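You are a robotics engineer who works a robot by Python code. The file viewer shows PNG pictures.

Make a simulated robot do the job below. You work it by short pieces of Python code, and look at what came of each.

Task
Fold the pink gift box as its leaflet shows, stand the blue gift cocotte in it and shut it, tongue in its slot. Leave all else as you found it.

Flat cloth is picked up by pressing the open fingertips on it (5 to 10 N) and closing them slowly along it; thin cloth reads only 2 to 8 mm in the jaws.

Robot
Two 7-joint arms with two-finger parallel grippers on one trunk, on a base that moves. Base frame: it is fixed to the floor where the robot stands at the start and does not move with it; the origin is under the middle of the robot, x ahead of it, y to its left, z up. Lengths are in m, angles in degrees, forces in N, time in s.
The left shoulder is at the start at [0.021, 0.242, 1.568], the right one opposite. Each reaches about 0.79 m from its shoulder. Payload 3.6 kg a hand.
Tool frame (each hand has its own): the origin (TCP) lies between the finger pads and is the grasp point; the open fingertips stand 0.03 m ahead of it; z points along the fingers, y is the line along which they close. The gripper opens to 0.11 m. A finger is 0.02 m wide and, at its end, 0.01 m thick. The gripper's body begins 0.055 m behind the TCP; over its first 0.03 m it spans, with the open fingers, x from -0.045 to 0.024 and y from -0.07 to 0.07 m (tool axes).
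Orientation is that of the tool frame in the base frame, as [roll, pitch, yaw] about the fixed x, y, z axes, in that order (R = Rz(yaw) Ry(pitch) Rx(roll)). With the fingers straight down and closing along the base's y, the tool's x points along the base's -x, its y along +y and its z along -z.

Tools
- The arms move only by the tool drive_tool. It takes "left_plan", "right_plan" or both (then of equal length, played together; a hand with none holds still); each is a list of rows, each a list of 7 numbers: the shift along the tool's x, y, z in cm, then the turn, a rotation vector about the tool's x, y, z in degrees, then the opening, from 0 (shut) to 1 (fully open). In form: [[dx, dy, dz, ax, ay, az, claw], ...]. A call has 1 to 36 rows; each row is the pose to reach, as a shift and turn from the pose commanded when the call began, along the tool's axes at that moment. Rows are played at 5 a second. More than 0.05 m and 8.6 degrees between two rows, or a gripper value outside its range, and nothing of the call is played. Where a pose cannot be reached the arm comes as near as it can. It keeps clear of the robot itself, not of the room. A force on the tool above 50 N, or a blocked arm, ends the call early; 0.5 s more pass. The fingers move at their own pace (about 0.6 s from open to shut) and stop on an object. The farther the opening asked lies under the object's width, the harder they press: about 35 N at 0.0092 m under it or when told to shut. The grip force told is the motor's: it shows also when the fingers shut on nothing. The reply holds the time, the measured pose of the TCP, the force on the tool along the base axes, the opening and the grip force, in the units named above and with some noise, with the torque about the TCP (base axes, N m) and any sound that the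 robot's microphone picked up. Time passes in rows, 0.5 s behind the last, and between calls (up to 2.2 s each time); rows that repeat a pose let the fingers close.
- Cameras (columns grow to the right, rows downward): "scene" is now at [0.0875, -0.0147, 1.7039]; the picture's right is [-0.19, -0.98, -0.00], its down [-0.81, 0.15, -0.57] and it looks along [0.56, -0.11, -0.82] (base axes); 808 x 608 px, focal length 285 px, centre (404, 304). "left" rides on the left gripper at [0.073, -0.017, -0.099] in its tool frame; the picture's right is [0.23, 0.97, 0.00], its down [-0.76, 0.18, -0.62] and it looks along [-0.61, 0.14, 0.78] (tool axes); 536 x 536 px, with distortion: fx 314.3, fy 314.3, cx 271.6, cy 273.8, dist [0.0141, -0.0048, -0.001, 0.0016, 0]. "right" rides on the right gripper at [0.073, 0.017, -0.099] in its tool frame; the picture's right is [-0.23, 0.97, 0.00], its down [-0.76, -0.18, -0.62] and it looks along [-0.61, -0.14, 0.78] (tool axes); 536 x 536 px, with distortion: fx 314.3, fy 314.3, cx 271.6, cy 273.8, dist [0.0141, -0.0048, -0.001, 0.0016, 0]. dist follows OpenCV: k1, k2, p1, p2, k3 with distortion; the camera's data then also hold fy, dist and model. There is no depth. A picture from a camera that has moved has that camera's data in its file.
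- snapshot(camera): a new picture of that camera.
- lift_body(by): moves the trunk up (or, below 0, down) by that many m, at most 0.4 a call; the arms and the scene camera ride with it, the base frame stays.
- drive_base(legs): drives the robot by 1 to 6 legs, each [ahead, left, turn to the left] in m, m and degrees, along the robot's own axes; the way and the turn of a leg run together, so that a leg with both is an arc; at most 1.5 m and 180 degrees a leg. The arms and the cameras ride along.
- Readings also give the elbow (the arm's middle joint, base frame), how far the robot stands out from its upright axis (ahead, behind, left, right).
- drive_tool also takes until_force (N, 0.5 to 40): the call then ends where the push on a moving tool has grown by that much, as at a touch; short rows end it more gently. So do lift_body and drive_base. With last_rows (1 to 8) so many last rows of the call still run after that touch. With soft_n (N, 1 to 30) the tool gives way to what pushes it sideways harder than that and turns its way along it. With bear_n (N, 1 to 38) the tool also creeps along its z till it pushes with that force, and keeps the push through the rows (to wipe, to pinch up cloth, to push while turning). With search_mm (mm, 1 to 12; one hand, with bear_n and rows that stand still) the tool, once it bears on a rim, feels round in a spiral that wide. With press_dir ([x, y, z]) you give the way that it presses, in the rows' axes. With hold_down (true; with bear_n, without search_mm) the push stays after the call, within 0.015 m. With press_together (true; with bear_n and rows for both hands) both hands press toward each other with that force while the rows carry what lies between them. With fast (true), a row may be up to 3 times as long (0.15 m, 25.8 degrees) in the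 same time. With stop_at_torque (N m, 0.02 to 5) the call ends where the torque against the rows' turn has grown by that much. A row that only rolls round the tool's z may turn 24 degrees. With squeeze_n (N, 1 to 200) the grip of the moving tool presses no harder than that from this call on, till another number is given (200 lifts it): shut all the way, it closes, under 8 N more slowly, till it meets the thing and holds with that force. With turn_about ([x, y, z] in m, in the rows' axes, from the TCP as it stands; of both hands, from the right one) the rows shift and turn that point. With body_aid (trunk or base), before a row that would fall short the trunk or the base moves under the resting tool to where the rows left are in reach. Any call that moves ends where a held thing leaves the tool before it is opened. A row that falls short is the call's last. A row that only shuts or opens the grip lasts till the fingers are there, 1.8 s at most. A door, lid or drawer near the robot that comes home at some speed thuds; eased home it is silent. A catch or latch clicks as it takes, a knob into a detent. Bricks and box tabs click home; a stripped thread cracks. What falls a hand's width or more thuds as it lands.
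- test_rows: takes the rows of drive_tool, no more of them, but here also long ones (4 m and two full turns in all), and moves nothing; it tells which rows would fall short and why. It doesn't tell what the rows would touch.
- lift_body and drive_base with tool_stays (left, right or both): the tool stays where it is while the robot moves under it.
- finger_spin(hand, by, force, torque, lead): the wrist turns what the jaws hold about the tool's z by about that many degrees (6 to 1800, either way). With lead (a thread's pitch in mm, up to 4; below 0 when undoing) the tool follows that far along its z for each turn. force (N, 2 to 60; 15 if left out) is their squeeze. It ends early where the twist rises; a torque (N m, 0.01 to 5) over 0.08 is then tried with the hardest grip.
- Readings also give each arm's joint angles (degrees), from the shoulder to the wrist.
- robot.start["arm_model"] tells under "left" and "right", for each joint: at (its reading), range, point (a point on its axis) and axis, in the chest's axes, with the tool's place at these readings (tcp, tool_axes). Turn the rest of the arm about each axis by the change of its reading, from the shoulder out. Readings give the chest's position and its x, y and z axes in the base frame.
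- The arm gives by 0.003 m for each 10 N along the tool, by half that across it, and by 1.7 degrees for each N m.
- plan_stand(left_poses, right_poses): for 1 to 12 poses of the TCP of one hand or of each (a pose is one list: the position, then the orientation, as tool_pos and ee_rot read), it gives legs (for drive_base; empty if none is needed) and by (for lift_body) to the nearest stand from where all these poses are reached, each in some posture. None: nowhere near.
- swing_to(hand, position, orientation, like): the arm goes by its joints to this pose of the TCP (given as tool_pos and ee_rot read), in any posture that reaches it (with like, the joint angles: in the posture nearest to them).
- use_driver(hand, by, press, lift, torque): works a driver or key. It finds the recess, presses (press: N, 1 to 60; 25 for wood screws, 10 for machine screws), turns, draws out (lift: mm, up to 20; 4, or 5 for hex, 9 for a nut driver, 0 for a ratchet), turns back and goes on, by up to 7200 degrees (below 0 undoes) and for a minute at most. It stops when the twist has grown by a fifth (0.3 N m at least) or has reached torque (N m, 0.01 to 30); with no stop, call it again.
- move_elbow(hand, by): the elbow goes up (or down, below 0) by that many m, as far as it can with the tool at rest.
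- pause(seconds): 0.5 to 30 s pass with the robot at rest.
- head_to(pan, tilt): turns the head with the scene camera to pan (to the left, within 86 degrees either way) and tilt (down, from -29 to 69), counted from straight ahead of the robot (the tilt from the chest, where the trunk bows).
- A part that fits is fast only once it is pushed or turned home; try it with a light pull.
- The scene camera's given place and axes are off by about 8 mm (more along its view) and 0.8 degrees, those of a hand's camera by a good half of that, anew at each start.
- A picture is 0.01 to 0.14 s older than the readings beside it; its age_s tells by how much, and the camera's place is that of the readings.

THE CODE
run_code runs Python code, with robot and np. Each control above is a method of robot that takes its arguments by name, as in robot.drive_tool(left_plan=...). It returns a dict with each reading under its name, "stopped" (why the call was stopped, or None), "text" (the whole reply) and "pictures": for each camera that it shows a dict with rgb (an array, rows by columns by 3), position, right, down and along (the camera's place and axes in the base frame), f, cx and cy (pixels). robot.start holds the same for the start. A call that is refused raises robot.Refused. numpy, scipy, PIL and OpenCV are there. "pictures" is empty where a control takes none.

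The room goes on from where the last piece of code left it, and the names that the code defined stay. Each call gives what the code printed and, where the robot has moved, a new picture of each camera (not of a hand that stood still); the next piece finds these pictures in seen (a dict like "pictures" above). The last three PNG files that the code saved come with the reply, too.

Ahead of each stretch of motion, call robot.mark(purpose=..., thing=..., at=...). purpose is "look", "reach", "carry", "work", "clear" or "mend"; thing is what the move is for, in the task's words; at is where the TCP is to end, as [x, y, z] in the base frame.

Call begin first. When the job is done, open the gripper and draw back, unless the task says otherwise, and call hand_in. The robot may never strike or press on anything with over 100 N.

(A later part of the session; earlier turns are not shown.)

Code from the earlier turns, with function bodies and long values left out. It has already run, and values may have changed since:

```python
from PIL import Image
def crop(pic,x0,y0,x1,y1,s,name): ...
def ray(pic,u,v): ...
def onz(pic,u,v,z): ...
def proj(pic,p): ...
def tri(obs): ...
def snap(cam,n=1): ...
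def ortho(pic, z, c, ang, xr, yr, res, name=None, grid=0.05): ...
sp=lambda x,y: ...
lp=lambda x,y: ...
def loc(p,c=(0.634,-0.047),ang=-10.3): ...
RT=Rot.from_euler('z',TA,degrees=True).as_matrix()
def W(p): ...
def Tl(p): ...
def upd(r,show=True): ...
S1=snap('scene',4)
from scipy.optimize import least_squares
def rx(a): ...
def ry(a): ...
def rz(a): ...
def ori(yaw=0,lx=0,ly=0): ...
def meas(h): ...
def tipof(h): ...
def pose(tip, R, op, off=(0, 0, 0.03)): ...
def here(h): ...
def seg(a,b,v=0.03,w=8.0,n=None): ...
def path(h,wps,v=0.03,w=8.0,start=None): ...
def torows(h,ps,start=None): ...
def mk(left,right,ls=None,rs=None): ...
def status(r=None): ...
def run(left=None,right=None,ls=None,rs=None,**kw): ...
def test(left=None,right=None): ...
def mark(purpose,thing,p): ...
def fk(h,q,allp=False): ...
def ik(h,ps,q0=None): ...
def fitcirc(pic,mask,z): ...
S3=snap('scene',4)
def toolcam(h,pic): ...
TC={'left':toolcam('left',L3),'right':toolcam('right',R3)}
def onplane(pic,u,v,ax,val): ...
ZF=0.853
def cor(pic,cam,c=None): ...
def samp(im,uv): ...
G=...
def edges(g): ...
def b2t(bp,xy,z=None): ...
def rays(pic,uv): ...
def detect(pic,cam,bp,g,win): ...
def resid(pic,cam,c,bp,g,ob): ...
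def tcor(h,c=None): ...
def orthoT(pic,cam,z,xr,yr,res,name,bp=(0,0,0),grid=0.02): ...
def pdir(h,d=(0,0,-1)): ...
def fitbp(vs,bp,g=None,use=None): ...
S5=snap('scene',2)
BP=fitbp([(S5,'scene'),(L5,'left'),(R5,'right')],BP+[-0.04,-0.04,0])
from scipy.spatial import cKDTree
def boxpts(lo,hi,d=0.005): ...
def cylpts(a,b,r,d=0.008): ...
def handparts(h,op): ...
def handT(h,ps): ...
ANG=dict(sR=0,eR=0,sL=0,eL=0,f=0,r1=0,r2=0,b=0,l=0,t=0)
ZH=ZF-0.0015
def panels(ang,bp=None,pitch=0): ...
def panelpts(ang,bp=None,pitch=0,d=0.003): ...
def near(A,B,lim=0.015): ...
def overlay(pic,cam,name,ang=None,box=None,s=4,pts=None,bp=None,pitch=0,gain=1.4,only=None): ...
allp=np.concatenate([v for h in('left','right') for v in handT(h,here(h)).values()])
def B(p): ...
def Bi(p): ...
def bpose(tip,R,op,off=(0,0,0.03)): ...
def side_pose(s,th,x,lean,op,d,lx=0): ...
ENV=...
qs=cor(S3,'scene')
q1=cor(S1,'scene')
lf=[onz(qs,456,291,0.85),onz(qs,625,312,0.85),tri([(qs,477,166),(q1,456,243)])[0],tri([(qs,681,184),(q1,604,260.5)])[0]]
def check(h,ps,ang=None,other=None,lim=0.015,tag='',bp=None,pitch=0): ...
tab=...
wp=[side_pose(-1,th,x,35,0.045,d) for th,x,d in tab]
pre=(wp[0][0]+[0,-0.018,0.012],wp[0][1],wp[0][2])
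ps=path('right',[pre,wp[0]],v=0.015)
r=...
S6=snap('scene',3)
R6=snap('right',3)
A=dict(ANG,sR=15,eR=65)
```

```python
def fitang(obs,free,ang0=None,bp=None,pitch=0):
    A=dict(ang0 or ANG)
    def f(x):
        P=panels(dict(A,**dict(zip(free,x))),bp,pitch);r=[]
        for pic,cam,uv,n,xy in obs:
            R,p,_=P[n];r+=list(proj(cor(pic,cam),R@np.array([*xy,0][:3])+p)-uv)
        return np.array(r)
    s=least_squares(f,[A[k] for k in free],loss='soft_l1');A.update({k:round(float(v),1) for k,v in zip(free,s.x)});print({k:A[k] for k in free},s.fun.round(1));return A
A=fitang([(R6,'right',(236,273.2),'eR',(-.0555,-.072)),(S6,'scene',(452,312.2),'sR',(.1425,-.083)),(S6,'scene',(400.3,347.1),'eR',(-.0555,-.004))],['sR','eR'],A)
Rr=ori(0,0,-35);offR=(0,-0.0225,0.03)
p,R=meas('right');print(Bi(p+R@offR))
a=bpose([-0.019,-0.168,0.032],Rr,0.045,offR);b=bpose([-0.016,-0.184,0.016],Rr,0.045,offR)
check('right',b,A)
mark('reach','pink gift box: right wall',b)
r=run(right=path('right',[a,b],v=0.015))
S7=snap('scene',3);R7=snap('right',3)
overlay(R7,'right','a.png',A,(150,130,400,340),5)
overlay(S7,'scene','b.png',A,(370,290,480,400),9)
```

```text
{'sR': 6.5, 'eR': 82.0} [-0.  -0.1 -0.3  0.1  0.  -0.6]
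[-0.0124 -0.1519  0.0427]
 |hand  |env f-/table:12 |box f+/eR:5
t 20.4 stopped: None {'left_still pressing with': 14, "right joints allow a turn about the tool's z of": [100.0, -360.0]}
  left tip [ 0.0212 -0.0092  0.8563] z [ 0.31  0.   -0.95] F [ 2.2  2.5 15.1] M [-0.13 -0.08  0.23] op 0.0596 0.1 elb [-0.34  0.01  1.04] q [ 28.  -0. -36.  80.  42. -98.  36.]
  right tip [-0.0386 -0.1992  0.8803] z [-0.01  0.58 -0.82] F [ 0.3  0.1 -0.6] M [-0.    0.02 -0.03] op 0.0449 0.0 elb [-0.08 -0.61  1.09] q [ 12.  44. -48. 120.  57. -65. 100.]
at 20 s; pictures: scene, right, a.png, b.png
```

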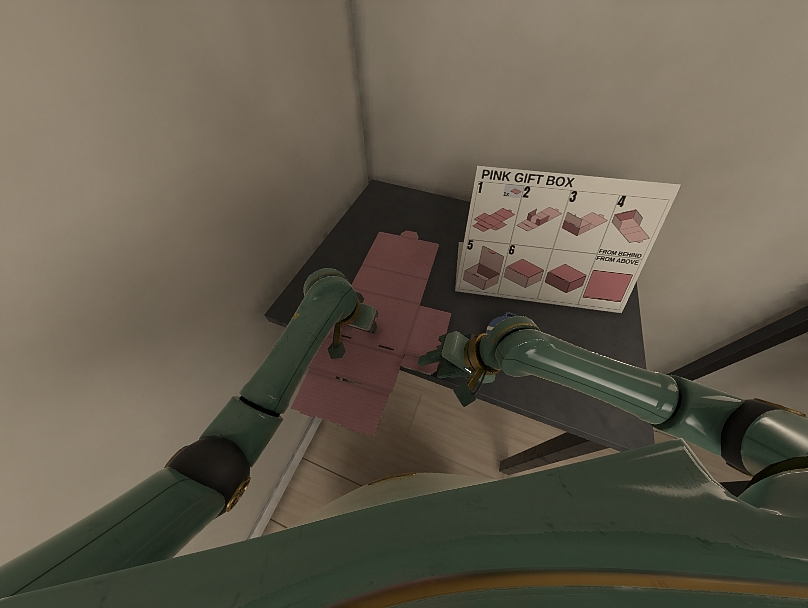

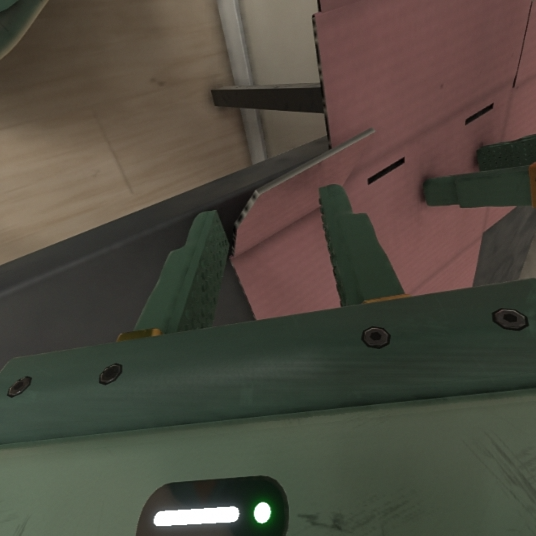

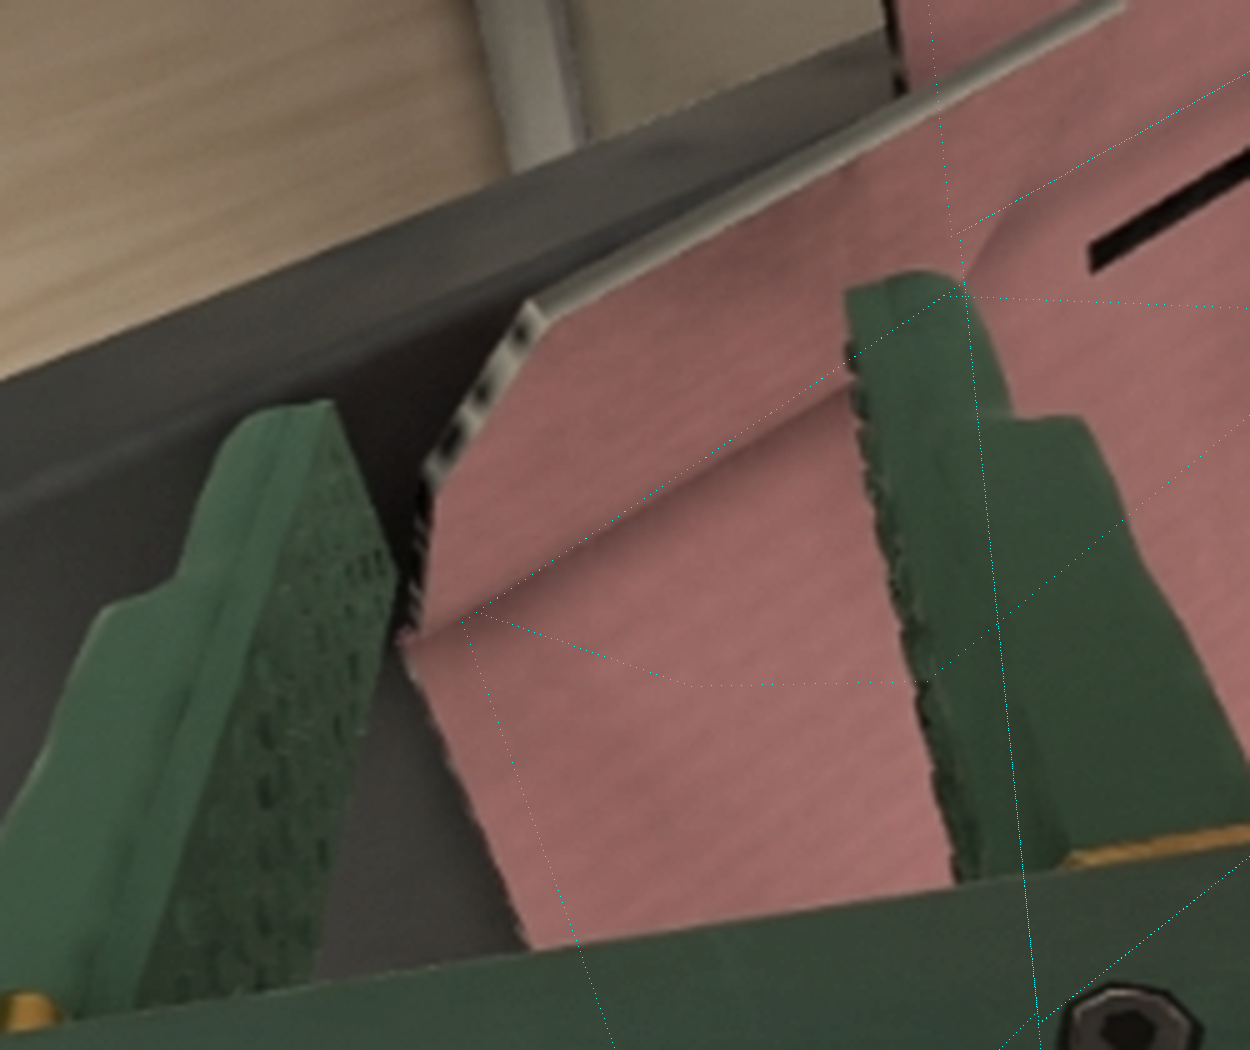

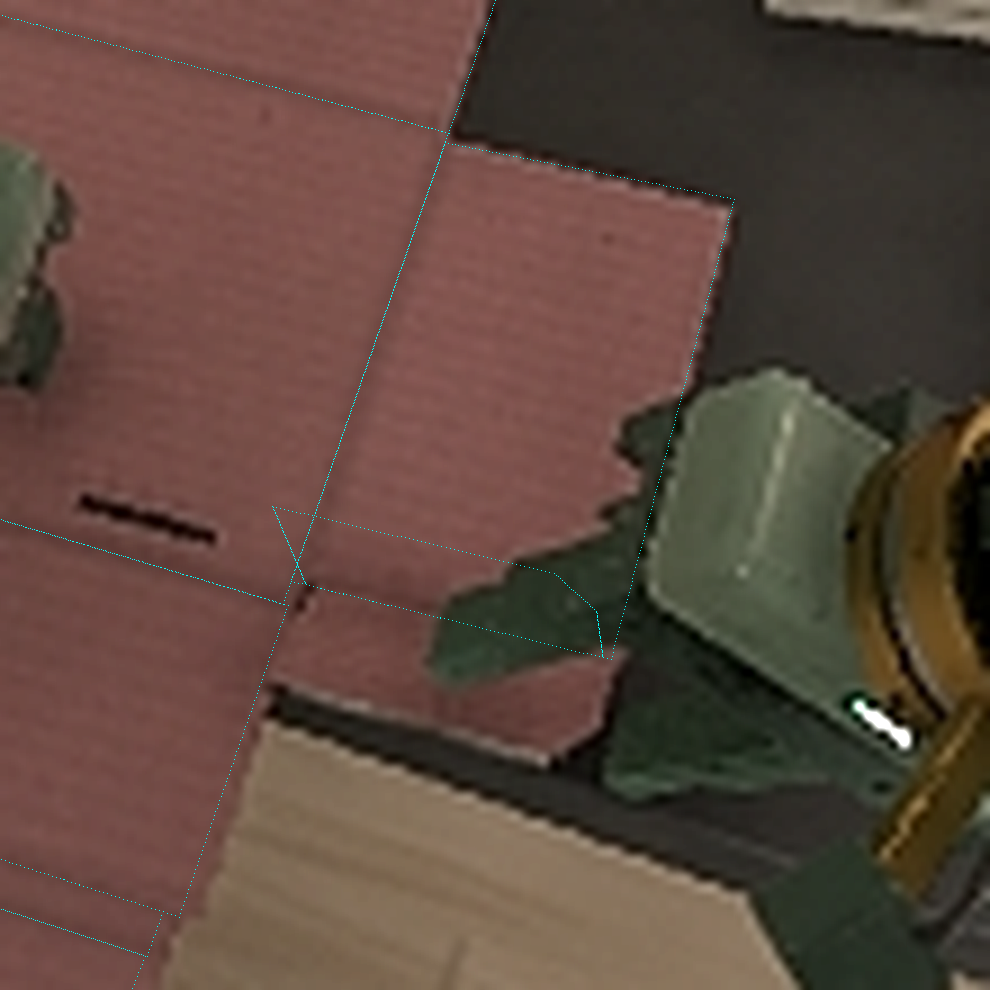

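```python
L7=snap('left',2)
E_=edges(G);useFlat=[i for i,e in enumerate(E_) if not(e[0][1]<-0.097 and e[0][0]<0.01)]
BP=fitbp([(S7,'scene'),(L7,'left'),(R7,'right')],BP,use=useFlat)
A=fitang([(R7,'right',(150+540/5,130+312/5),'eR',(-.0555,-.072)),(R7,'right',(150+1122/5,130-3/5),'eR',(-.0555,-.004)),(R7,'right',(150+404/5,130+637/5),'sR',(0,-.083)),(S7,'scene',(370+732/9,290+212/9),'sR',(.1425,-.083))],['sR','eR'],dict(A,eR=35))
overlay(R7,'right','a.png',A,(150,100,430,340),5)
```

```text
bp [-0.0269 -0.0365  2.4956] [191, 95, 83] 0.27851458024302417
{'sR': -1.2, 'eR': 42.1} [ 0.2 -0.3  4.6 -0.9 -2.6 -4.2  0.2  0.5]
at 20 s; pictures: a.png
```

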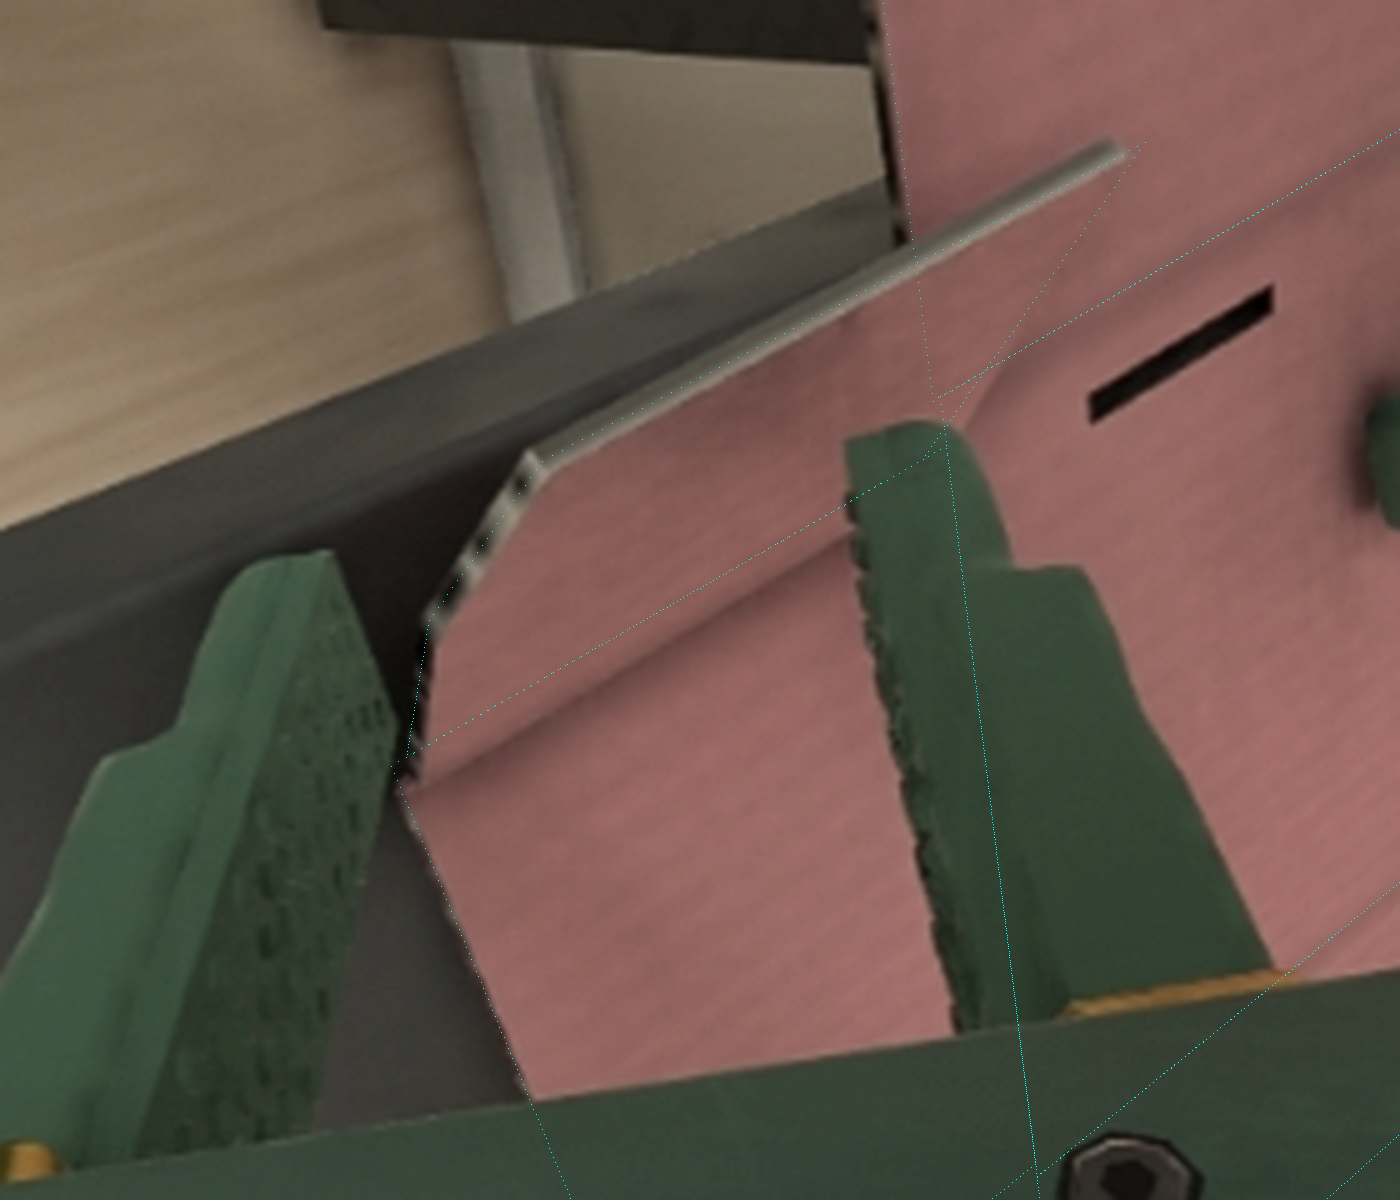

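```python
ANG.update(eR=42)
RL=ori(0,-18)
p,R,c=here('left')
l1=(p+[0.01,0.003,0.018],R,c);l2=pose([0.075,0.018,0.872],RL,0.05);l3=pose([0.085,0.02,0.857],RL,0.05)
pl=seg(here('left'),l1,n=2)+seg(l1,l2,n=3)+seg(l2,l3,n=3)
p,R,c=here('right')
r1=(p+[-0.012,-0.036,0.008],R,0.3);r2=pose([-0.064,-0.245,0.85],ori(0,-10,-35),0.0)
pr=seg(here('right'),r1,n=3)+seg(r1,(r1[0]*0.5+r2[0]*0.5+[-0.006,-0.003,0.004],R,0),n=2);pr+=seg(pr[-1],r2,n=3)
for i in (1,3,5,7): check('right',pr[i],ANG,tag=i)
test(pl,pr)
mark('reach','pink gift box',l3)
r=run(pl,pr)
p,R,c=here('left');a0=(p+[0,0,-0.004],R,c);a=pose(tipof('left')+[-0.044,0,-0.004],rz(-3)@R,0.05)
mark('work','pink gift box',a)
r=run([a0,a0,a0]+seg(a0,a,n=7),bear_n=14,press_dir=pdir('left'),hold_down=True)
S8=snap('scene',2);L8=snap('left',2);R8=snap('right',2)
BP=fitbp([(S8,'scene'),(L8,'left'),(R8,'right')],BP+[-0.045,0.005,-3],use=useFlat)
orthoT(R8,'right',0.853,(-0.12,0.05),(-0.3,-0.05),0.0003,'a.png');
```

```text
1 |hand  |env f-/table:20 |box f+/eR:8
3 |hand  |env  |box 
5 |hand  |env f-/table:16 |box 
7 |hand  |env f+/table:11 f-/table:11 |box 
test: every row is in reach
t 22.9 stopped: None {"left joints allow a turn about the tool's z of": [210.0, -90.0], "right joints allow a turn about the tool's z of": [120.0, -360.0]}
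  left tip [0.084  0.0192 0.8551] z [ 0.3  -0.   -0.95] F [-4.7  0.3 14.2] M [-0.07  0.15 -0.03] op 0.0504 0.1 elb [-0.27  0.02  1.08] q [ 41.  -5. -35.  56.  42. -88.  27.]
  right tip [-0.0636 -0.2452  0.8491] z [ 0.17  0.56 -0.81] F [ 0.6  0.  -0.2] M [ 0.01 -0.03  0.  ] op 0.0 25.0 elb [-0.14 -0.65  1.08] q [ -6.  45. -44. 125.  30. -58. 106.]
t 25.3 stopped: None {'left_still pressing with': 14, "left joints allow a turn about the tool's z of": [220.0, -70.0]}
  left tip [0.0442 0.0198 0.8555] z [ 0.32 -0.02 -0.95] F [ 5.4 -0.6 12.8] M [-0.02 -0.19  0.16] op 0.0498 0.0 elb [-0.31  0.03  1.06] q [ 33.   0. -34.  72.  45. -94.  28.]
  right tip [-0.0618 -0.2453  0.8489] z [ 0.17  0.56 -0.81] F [-0.5 -0.2  0.1] M [ 0.    0.   -0.01] op 0.0 24.6 elb [-0.14 -0.65  1.08] q [ -6.  45. -44. 125.  30. -58. 106.]
bp [-0.061  -0.0344  1.469 ] [199, 76, 99] 0.2752252866298244
at 25 s; pictures: scene, right, left, a.png
```

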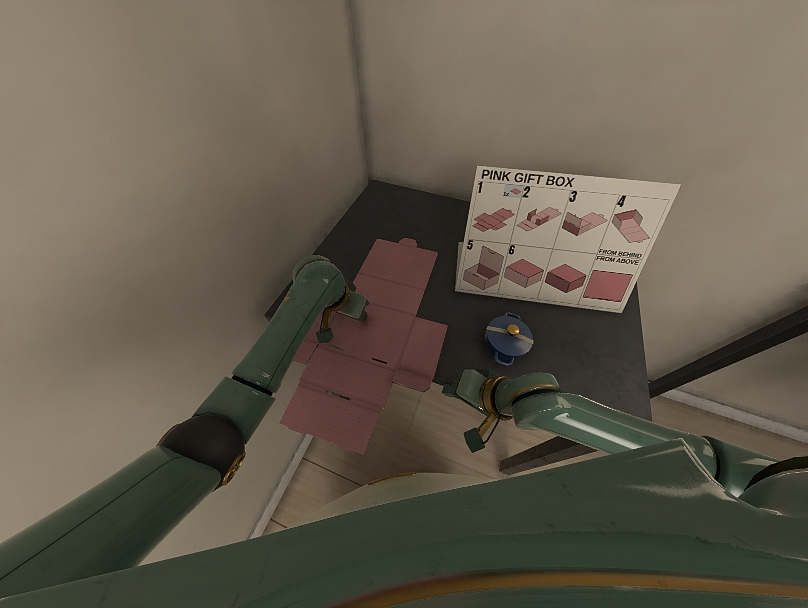

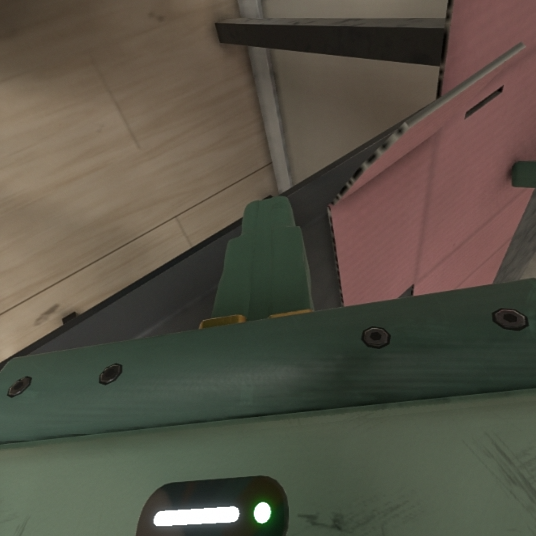

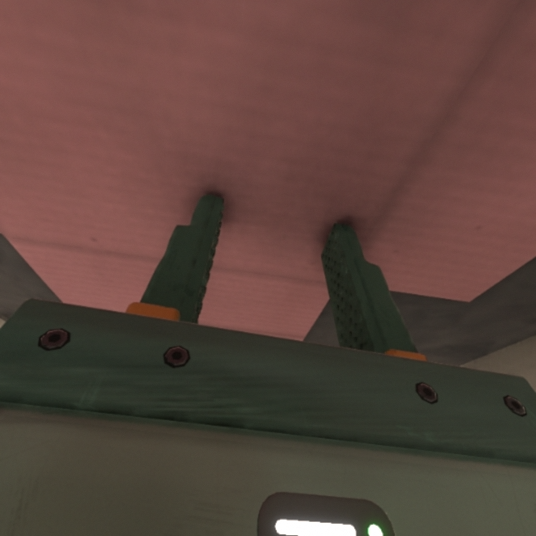

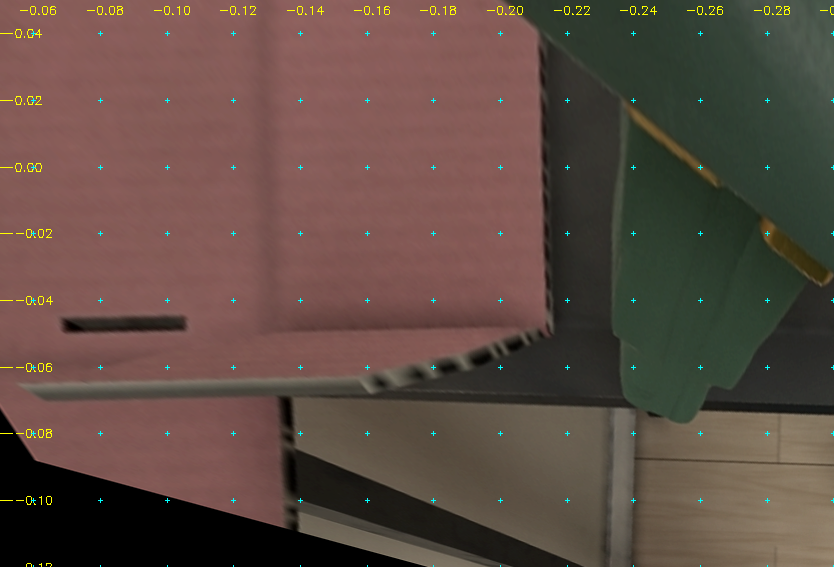

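```python
p,R,c=here('left');a=pose(tipof('left')+[-0.019,0,0],rz(-1.5)@R,0.05)
mark('work','pink gift box',a)
r=run(seg(here('left'),a,n=4),bear_n=14,press_dir=pdir('left'),hold_down=True)
S8=snap('scene',2);L8=snap('left',2);R8=snap('right',2)
BP=fitbp([(S8,'scene'),(L8,'left'),(R8,'right')],BP+[-0.018,0.002,-1],use=useFlat)
orthoT(R8,'right',0.853,(-0.12,0.05),(-0.3,-0.05),0.0003,'a.png');
def rod_side(s,th,x,lean,d,lx=0):
    t=np.radians(th);u=np.array([0,s*np.cos(t),np.sin(t)]);n=np.array([0,s*np.sin(t),-np.cos(t)]);h=np.array([x,s*0.0962,0])
    R=ori(0,lx,s*lean);zt=ori(0,0,s*lean)[:,2]
    tip=h+0.083*u+0.0015*n+d*(zt if th<90-lean else -u)
    return bpose(tip,R,0.0,(0,-s*0.008,0.03))
x0=Bi([-0.061,-0.21,0.85])[0];print(x0)
tab=[(-5,x0,0.018),(0,x0,0.018),(8,x0,0.017),(16,x0,0.016),(24,x0+.002,0.015),(33,x0+.004,0.015),(44,x0+.006,0.016),(56,x0+.008,0.018),(70,0.025,0.02),(85,0.03,0.02),(100,0.035,0.02),(112,0.035,0.02),(124,0.035,0.02),(134,0.035,0.02),(150,0.035,0.02)]
for th,x,d in tab: check('right',rod_side(-1,th,x,35,d,-5),dict(ANG,sR=max(th,0)),tag=th)
```

```text
t 26.5 stopped: None {'left_still pressing with': 14, "left joints allow a turn about the tool's z of": [220.0, -60.0]}
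  left tip [0.0252 0.0196 0.8557] z [ 0.32 -0.02 -0.95] F [ 5.9  0.2 14.4] M [-0.04 -0.19  0.01] op 0.0498 0.1 elb [-0.33  0.03  1.05] q [ 30.   2. -34.  78.  46. -97.  28.]
  right tip [-0.0617 -0.2451  0.8489] z [ 0.17  0.56 -0.81] F [0.4 0.1 0.3] M [0.01 0.   0.04] op 0.0 25.1 elb [-0.14 -0.65  1.08] q [ -6.  45. -44. 125.  30. -58. 106.]
bp [-0.08   -0.0326  0.5971] [198, 74, 118] 0.37473317126676187
0.017168951348290145
-5 |hand  |env f+/table:8 f-/table:8 body/table:10 |box f+/eR:2 f+/sR:3
0 |hand  |env f+/table:8 f-/table:8 body/table:17 |box f+/sR:0 f+/eR:2
8 |hand  |env f+/table:8 f-/table:8 |box f+/sR:0 f+/eR:2
16 |hand  |env f-/table:8 f+/table:10 |box f+/sR:0 f+/eR:2
24 |hand  |env f-/table:14 f+/table:19 |box f+/sR:0 f+/eR:2
33 |hand  |env  |box f+/sR:0 f+/eR:4
44 |hand  |env  |box f+/sR:1 f+/eR:5
56 |hand  |env  |box f+/sR:1 f+/eR:7
70 |hand  |env  |box f+/sR:1
85 |hand  |env  |box f+/sR:1
100 |hand  |env  |box f+/sR:1 f-/sR:7
112 |hand  |env  |box f+/sR:1 f-/sR:5
124 |hand  |env  |box f+/sR:1 f-/sR:4
134 |hand  |env  |box f+/sR:1 f-/sR:3
150 |hand  |env  |box f-/sR:0 f+/sR:1
at 27 s; pictures: scene, left, a.png
```

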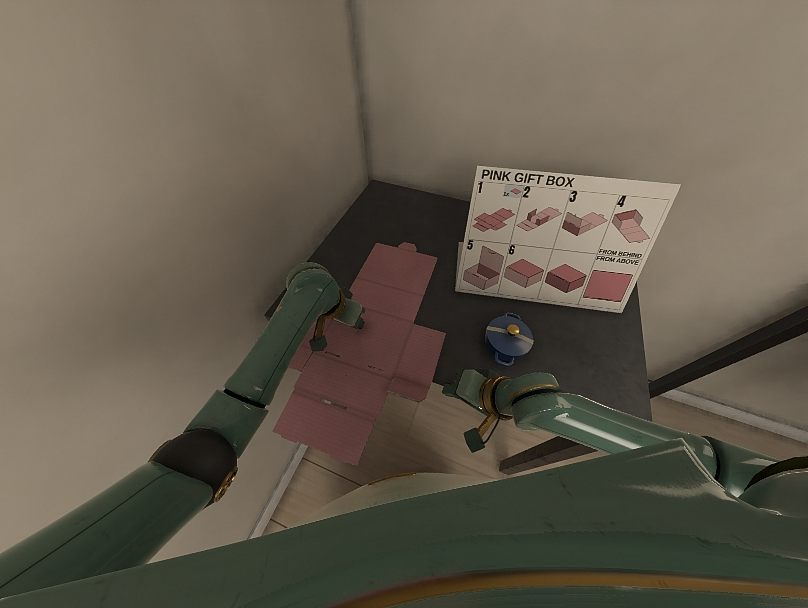

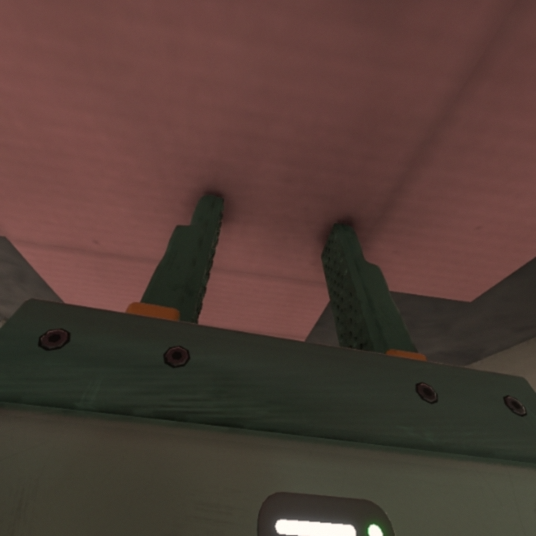

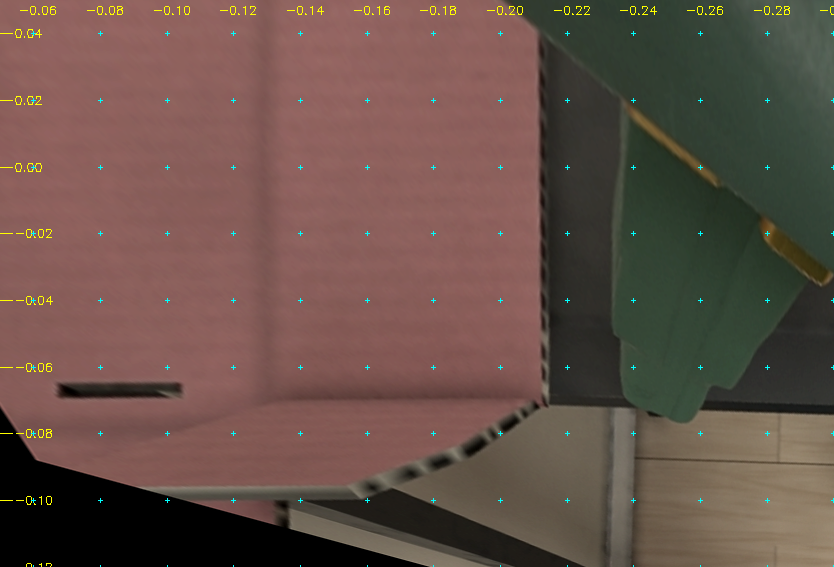

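```python
wp=[rod_side(-1,th,x,35,d,-10) for th,x,d in tab]
pre=(wp[0][0]+[0,-0.015,0.001],wp[0][1],0)
mark('reach','pink gift box: right wall',wp[0])
r=run(right=path('right',[pre,wp[0]],v=0.016))
if not r['stopped']:
    mark('work','pink gift box: right wall',wp[9])
    r=run(right=path('right',wp[1:10],v=0.012))
print(robot.pause(seconds=0.5)['right_ft_force']@RT)
S9=snap('scene',2);R9=snap('right',2)
overlay(R9,'right','a.png',dict(ANG,sR=85),(100,0,536,340),3)
```

```text
t 28.4 stopped: None {'left_still pressing with': 14, "right joints allow a turn about the tool's z of": [110.0, -360.0]}
  left tip [0.025  0.0194 0.8555] z [ 0.31 -0.03 -0.95] F [ 4.4 -0.2 13.4] M [-0.03 -0.15  0.07] op 0.0498 0.0 elb [-0.33  0.03  1.05] q [ 30.   2. -34.  78.  46. -97.  28.]
  right tip [-0.0612 -0.2062  0.8244] z [ 0.17  0.57 -0.81] F [-0.2 -0.7 -0.2] M [-0.03 -0.01 -0.01] op 0.0 24.7 elb [-0.15 -0.61  1.06] q [ -2.  37. -47. 117.  29. -58. 103.]
t 32.2 stopped: None {'left_still pressing with': 14, "right joints allow a turn about the tool's z of": [90.0, -360.0]}
  left tip [0.0247 0.0197 0.8555] z [ 0.31 -0.02 -0.95] F [ 4.   0.9 13.4] M [-0.08 -0.19  0.04] op 0.0498 0.1 elb [-0.33  0.03  1.05] q [ 30.   2. -34.  78.  46. -97.  28.]
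  right tip [-0.0479 -0.1438  0.9092] z [ 0.16  0.57 -0.81] F [-2.2 -1.8 -1.4] M [-0.07  0.02  0.06] op 0.0 24.5 elb [-0.12 -0.55  1.04] q [ 10.  29. -46. 124.  42. -83. 112.]
[-2.6387 -1.6992 -1.3   ]
at 33 s; pictures: scene, right, a.png
```

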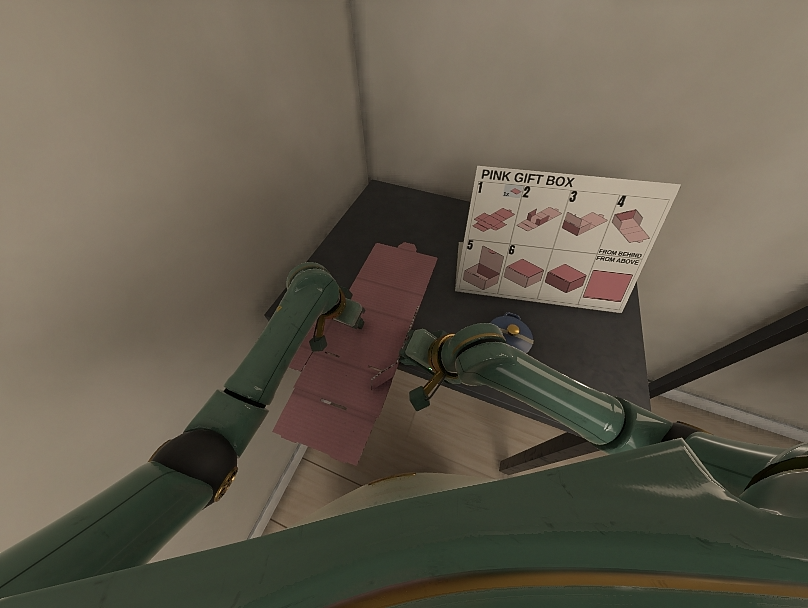

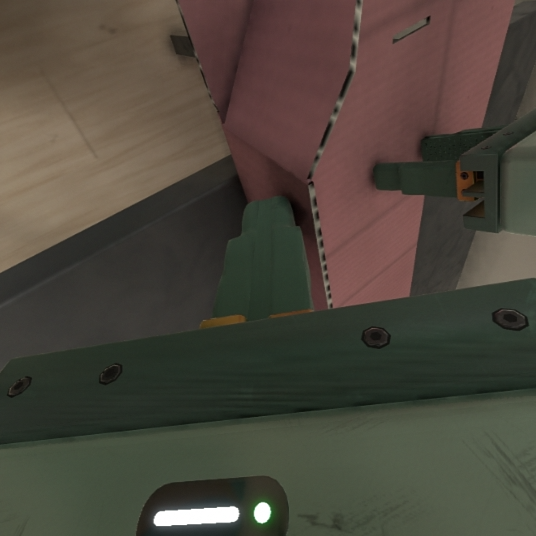

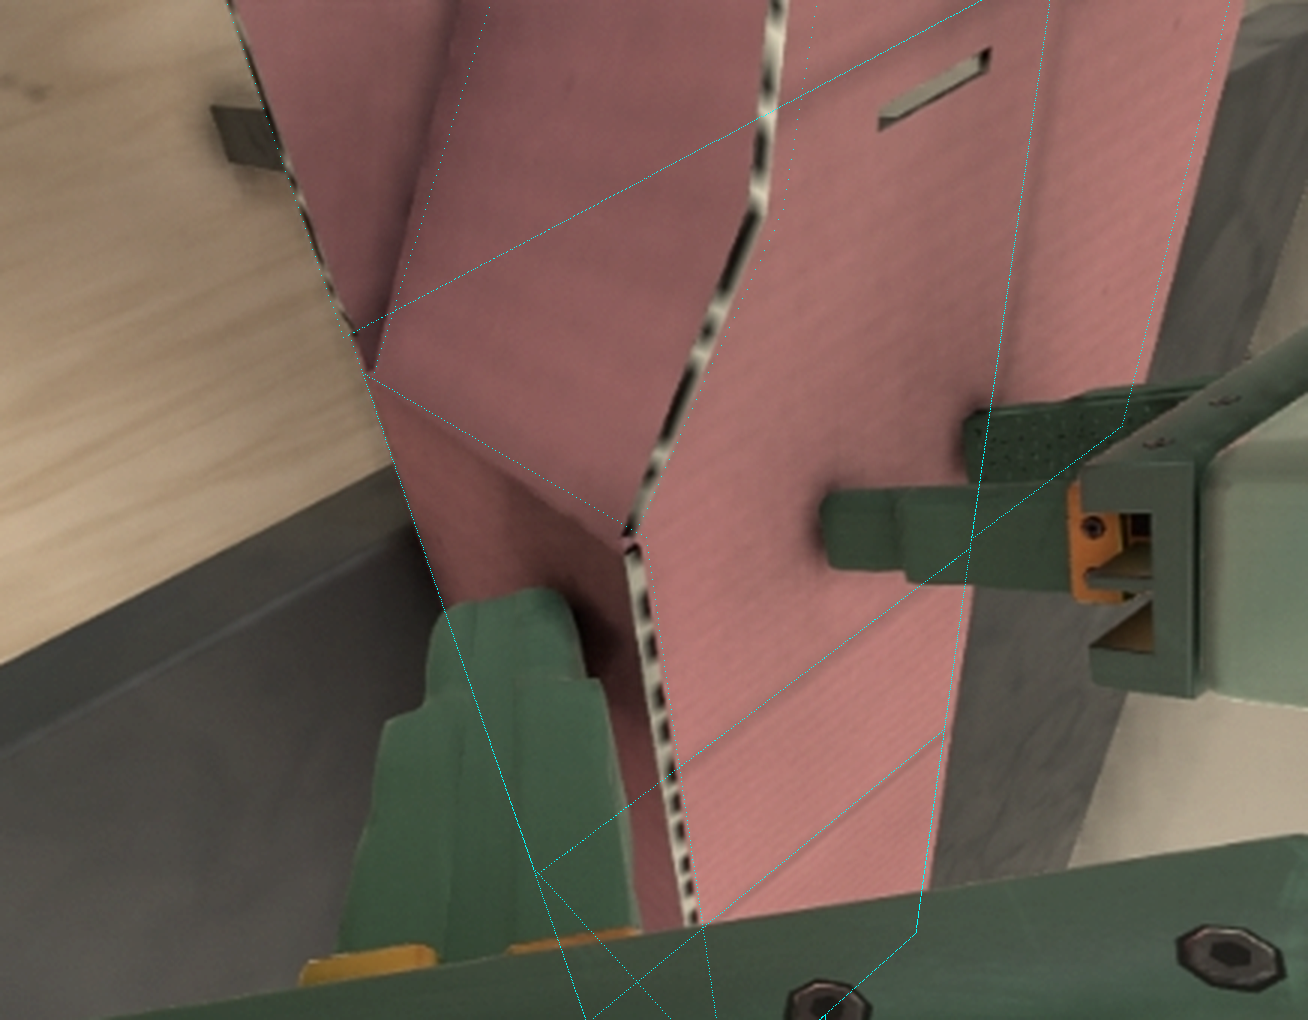

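```python
wp=[rod_side(-1,th,0.03,35,0.02,-10) for th in (93,101,109,117,125,131,137)]
mark('work','pink gift box: right wall',wp[-1])
r=run(right=path('right',wp,v=0.012),until_force=9)
S9=snap('scene',2);R9=snap('right',2)
overlay(R9,'right','a.png',dict(ANG,sR=135,eR=15),(100,0,536,340),3)
overlay(S9,'scene','b.png',dict(ANG,sR=135,eR=15),(260,290,460,480),6)
```

```text
t 34.8 stopped: stopped in row 4 (right hand): the force on the tool changed by as much as was asked; the commanded pose now lies on the row's line, as far along as the tool got {'left_still pressing with': 14, "right joints allow a turn about the tool's z of": [90.0, -360.0], 'stopped in row 4 (right hand)': "the force on the tool changed by as much as was asked; the commanded pose now lies on the row's line, as far along as the tool got"}
  left tip [0.0235 0.0206 0.8549] z [ 0.31 -0.02 -0.95] F [ 2.8  3.  13.7] M [-0.03 -0.07  0.  ] op 0.0497 0.1 elb [-0.34  0.04  1.05] q [ 30.   2. -34.  78.  47. -97.  27.]
  right tip [-0.0507 -0.1184  0.9078] z [ 0.17  0.56 -0.81] F [-2.3 -5.3  1. ] M [-0.09  0.1   0.05] op 0.0 25.3 elb [-0.12 -0.52  1.03] q [ 12.  24. -48. 120.  41. -85. 113.]
at 35 s; pictures: scene, right, a.png, b.png
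```

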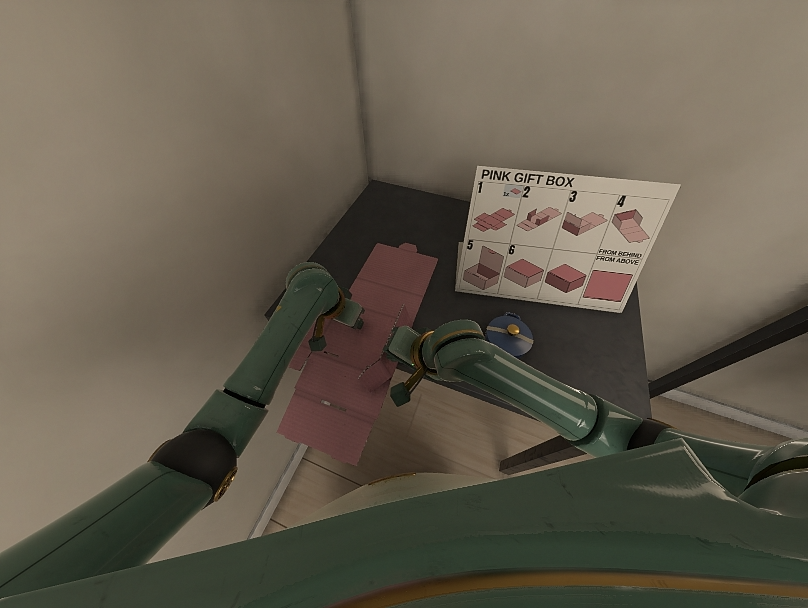

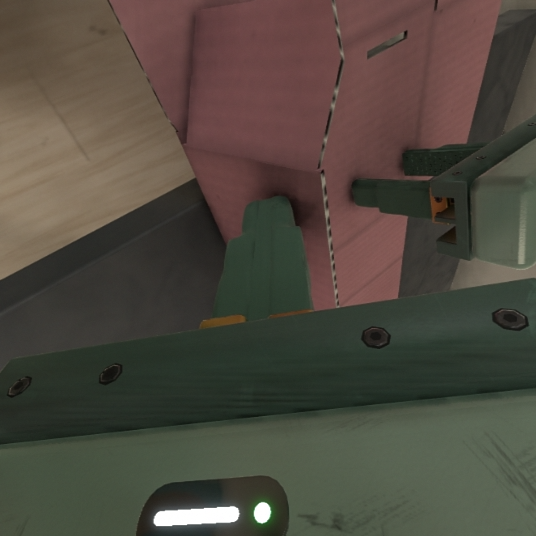

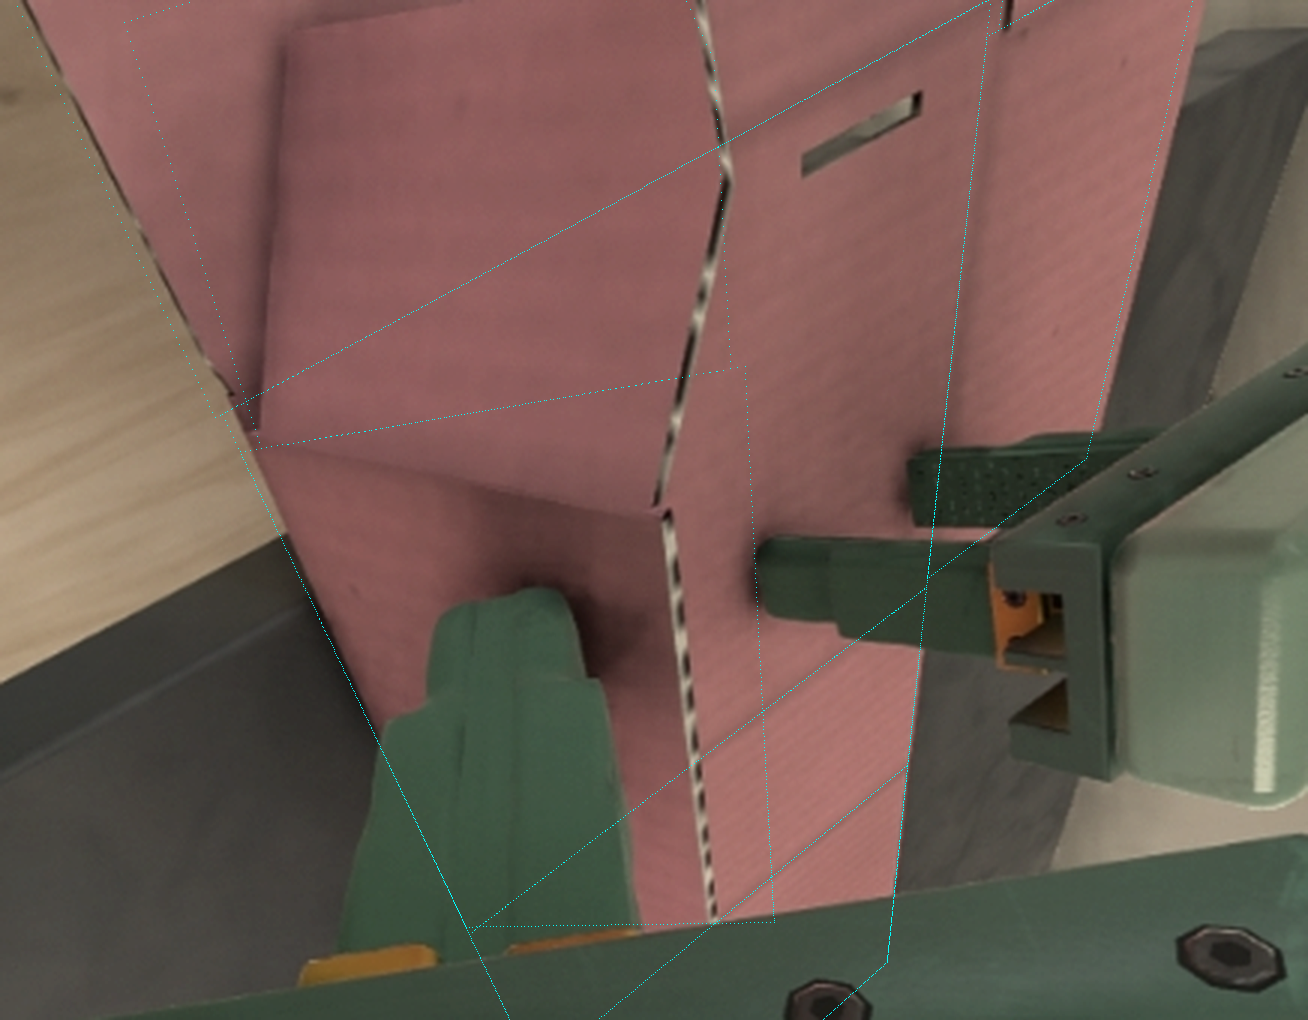

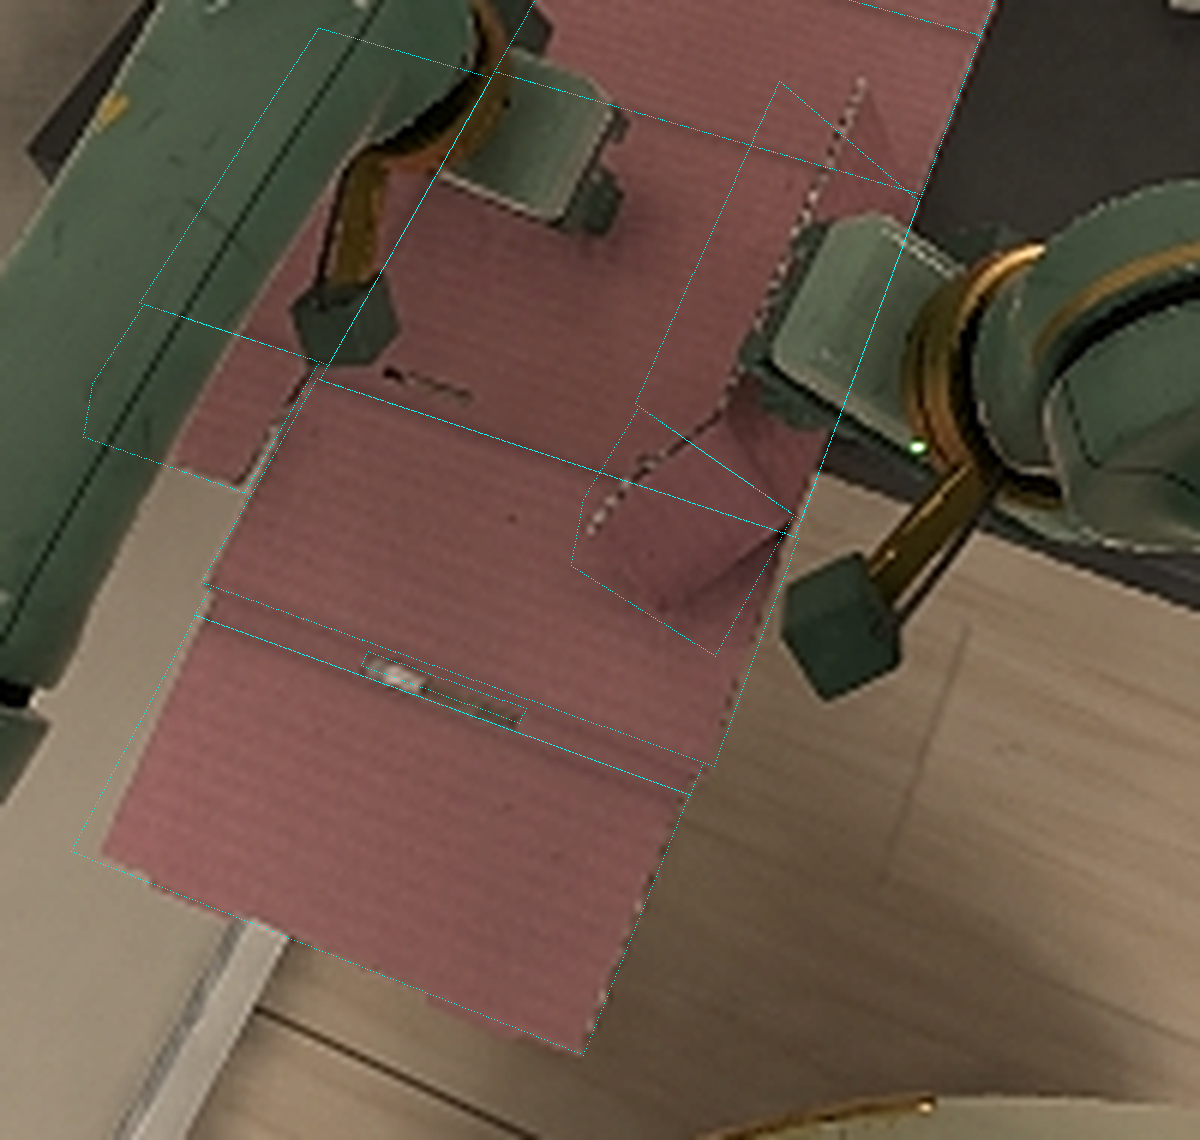

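```python
rp=lambda x,y:(100+x/3,y/3);sp=lambda x,y:(260+x/6,290+y/6)
useL=[i for i,e in enumerate(E_) if e[0][1]>0 or e[0][0]>0.155]
L9=snap('left',2)
BP=fitbp([(S9,'scene'),(L9,'left'),(R9,'right')],BP,use=useL)
A=fitang([(R9,'right',rp(665,512),'sR',(0,-.083)),(R9,'right',rp(729,180),'eR',(-.0355,-.081)),(R9,'right',rp(288,28),'eR',(-.0555,-.004,-.0015)),(S9,'scene',sp(862,80),'sR',(.1425,-.083)),(S9,'scene',sp(588,532),'eR',(-.0555,-.072)),(S9,'scene',sp(100,855),'in',(-.0803,.0905)),(S9,'scene',sp(582,1054),'in',(-.0803,-.0905))],['sR','eR','f'],dict(ANG,sR=106,f=-5))
```

```text
bp [-0.0818 -0.0295 -0.4833] [118, 48, 72] 0.22490768571921005
{'sR': 104.0, 'eR': 36.6, 'f': -12.1} [-0.6 -0.1  0.7 -5.1  1.4 -5.6  1.6  0.2  0.7  0.1  0.3  0.2 -0.2  0.8]
at 37 s; pictures: none, as the robot has not moved
```

```python
OP=0.055
def fork(y,z,yaw,x=0.024,lx=-10,ly=-10,op=None):
    op=op or OP
    return bpose([x,-0.0962+y,z],ori(yaw,lx,ly),op,(-0.01,-op/2,0.03))
wp=[rod_side(-1,85,0.03,35,0.02,-10),rod_side(-1,62,0.03,33,0.018,-10)]
a=bpose([0.026,-0.152,0.075],ori(5,-10,-24),0.0,(0,0.008,0.03));b=fork(-0.056,0.098,12,ly=-17,op=0.012);c=fork(-0.05,0.098,22)
ps=path('right',wp+[a,b,c],v=0.015)
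test(right=ps);check('right',c,dict(ANG,sR=64,eR=37))
mark('mend','pink gift box: right wall',c)
r=run(right=ps)
S10=snap('scene',2);R10=snap('right',2)
A=dict(ANG,sR=64,eR=37)
overlay(R10,'right','a.png',A,(100,0,536,340),3)
overlay(S10,'scene','b.png',A,(260,290,460,480),6)
```

```text
test: every row is in reach
 |hand  |env  |box 
t 40.2 stopped: None {'left_still pressing with': 14, "right joints allow a turn about the tool's z of": [60.0, -310.0]}
  left tip [0.0234 0.0205 0.8549] z [ 0.31 -0.02 -0.95] F [ 1.4  2.4 13.5] M [-0.03 -0.06 -0.01] op 0.0497 0.0 elb [-0.33  0.03  1.04] q [ 30.   2. -34.  78.  47. -97.  28.]
  right tip [-0.0781 -0.1516  0.9491] z [ 0.18  0.18 -0.97] F [-0.4  0.2 -0.9] M [-0.01 -0.02 -0.01] op 0.0553 0.0 elb [-0.1  -0.45  1.03] q [  24.   14.  -54.  124.   77. -147.  131.]
at 40 s; pictures: scene, right, a.png, b.png
```

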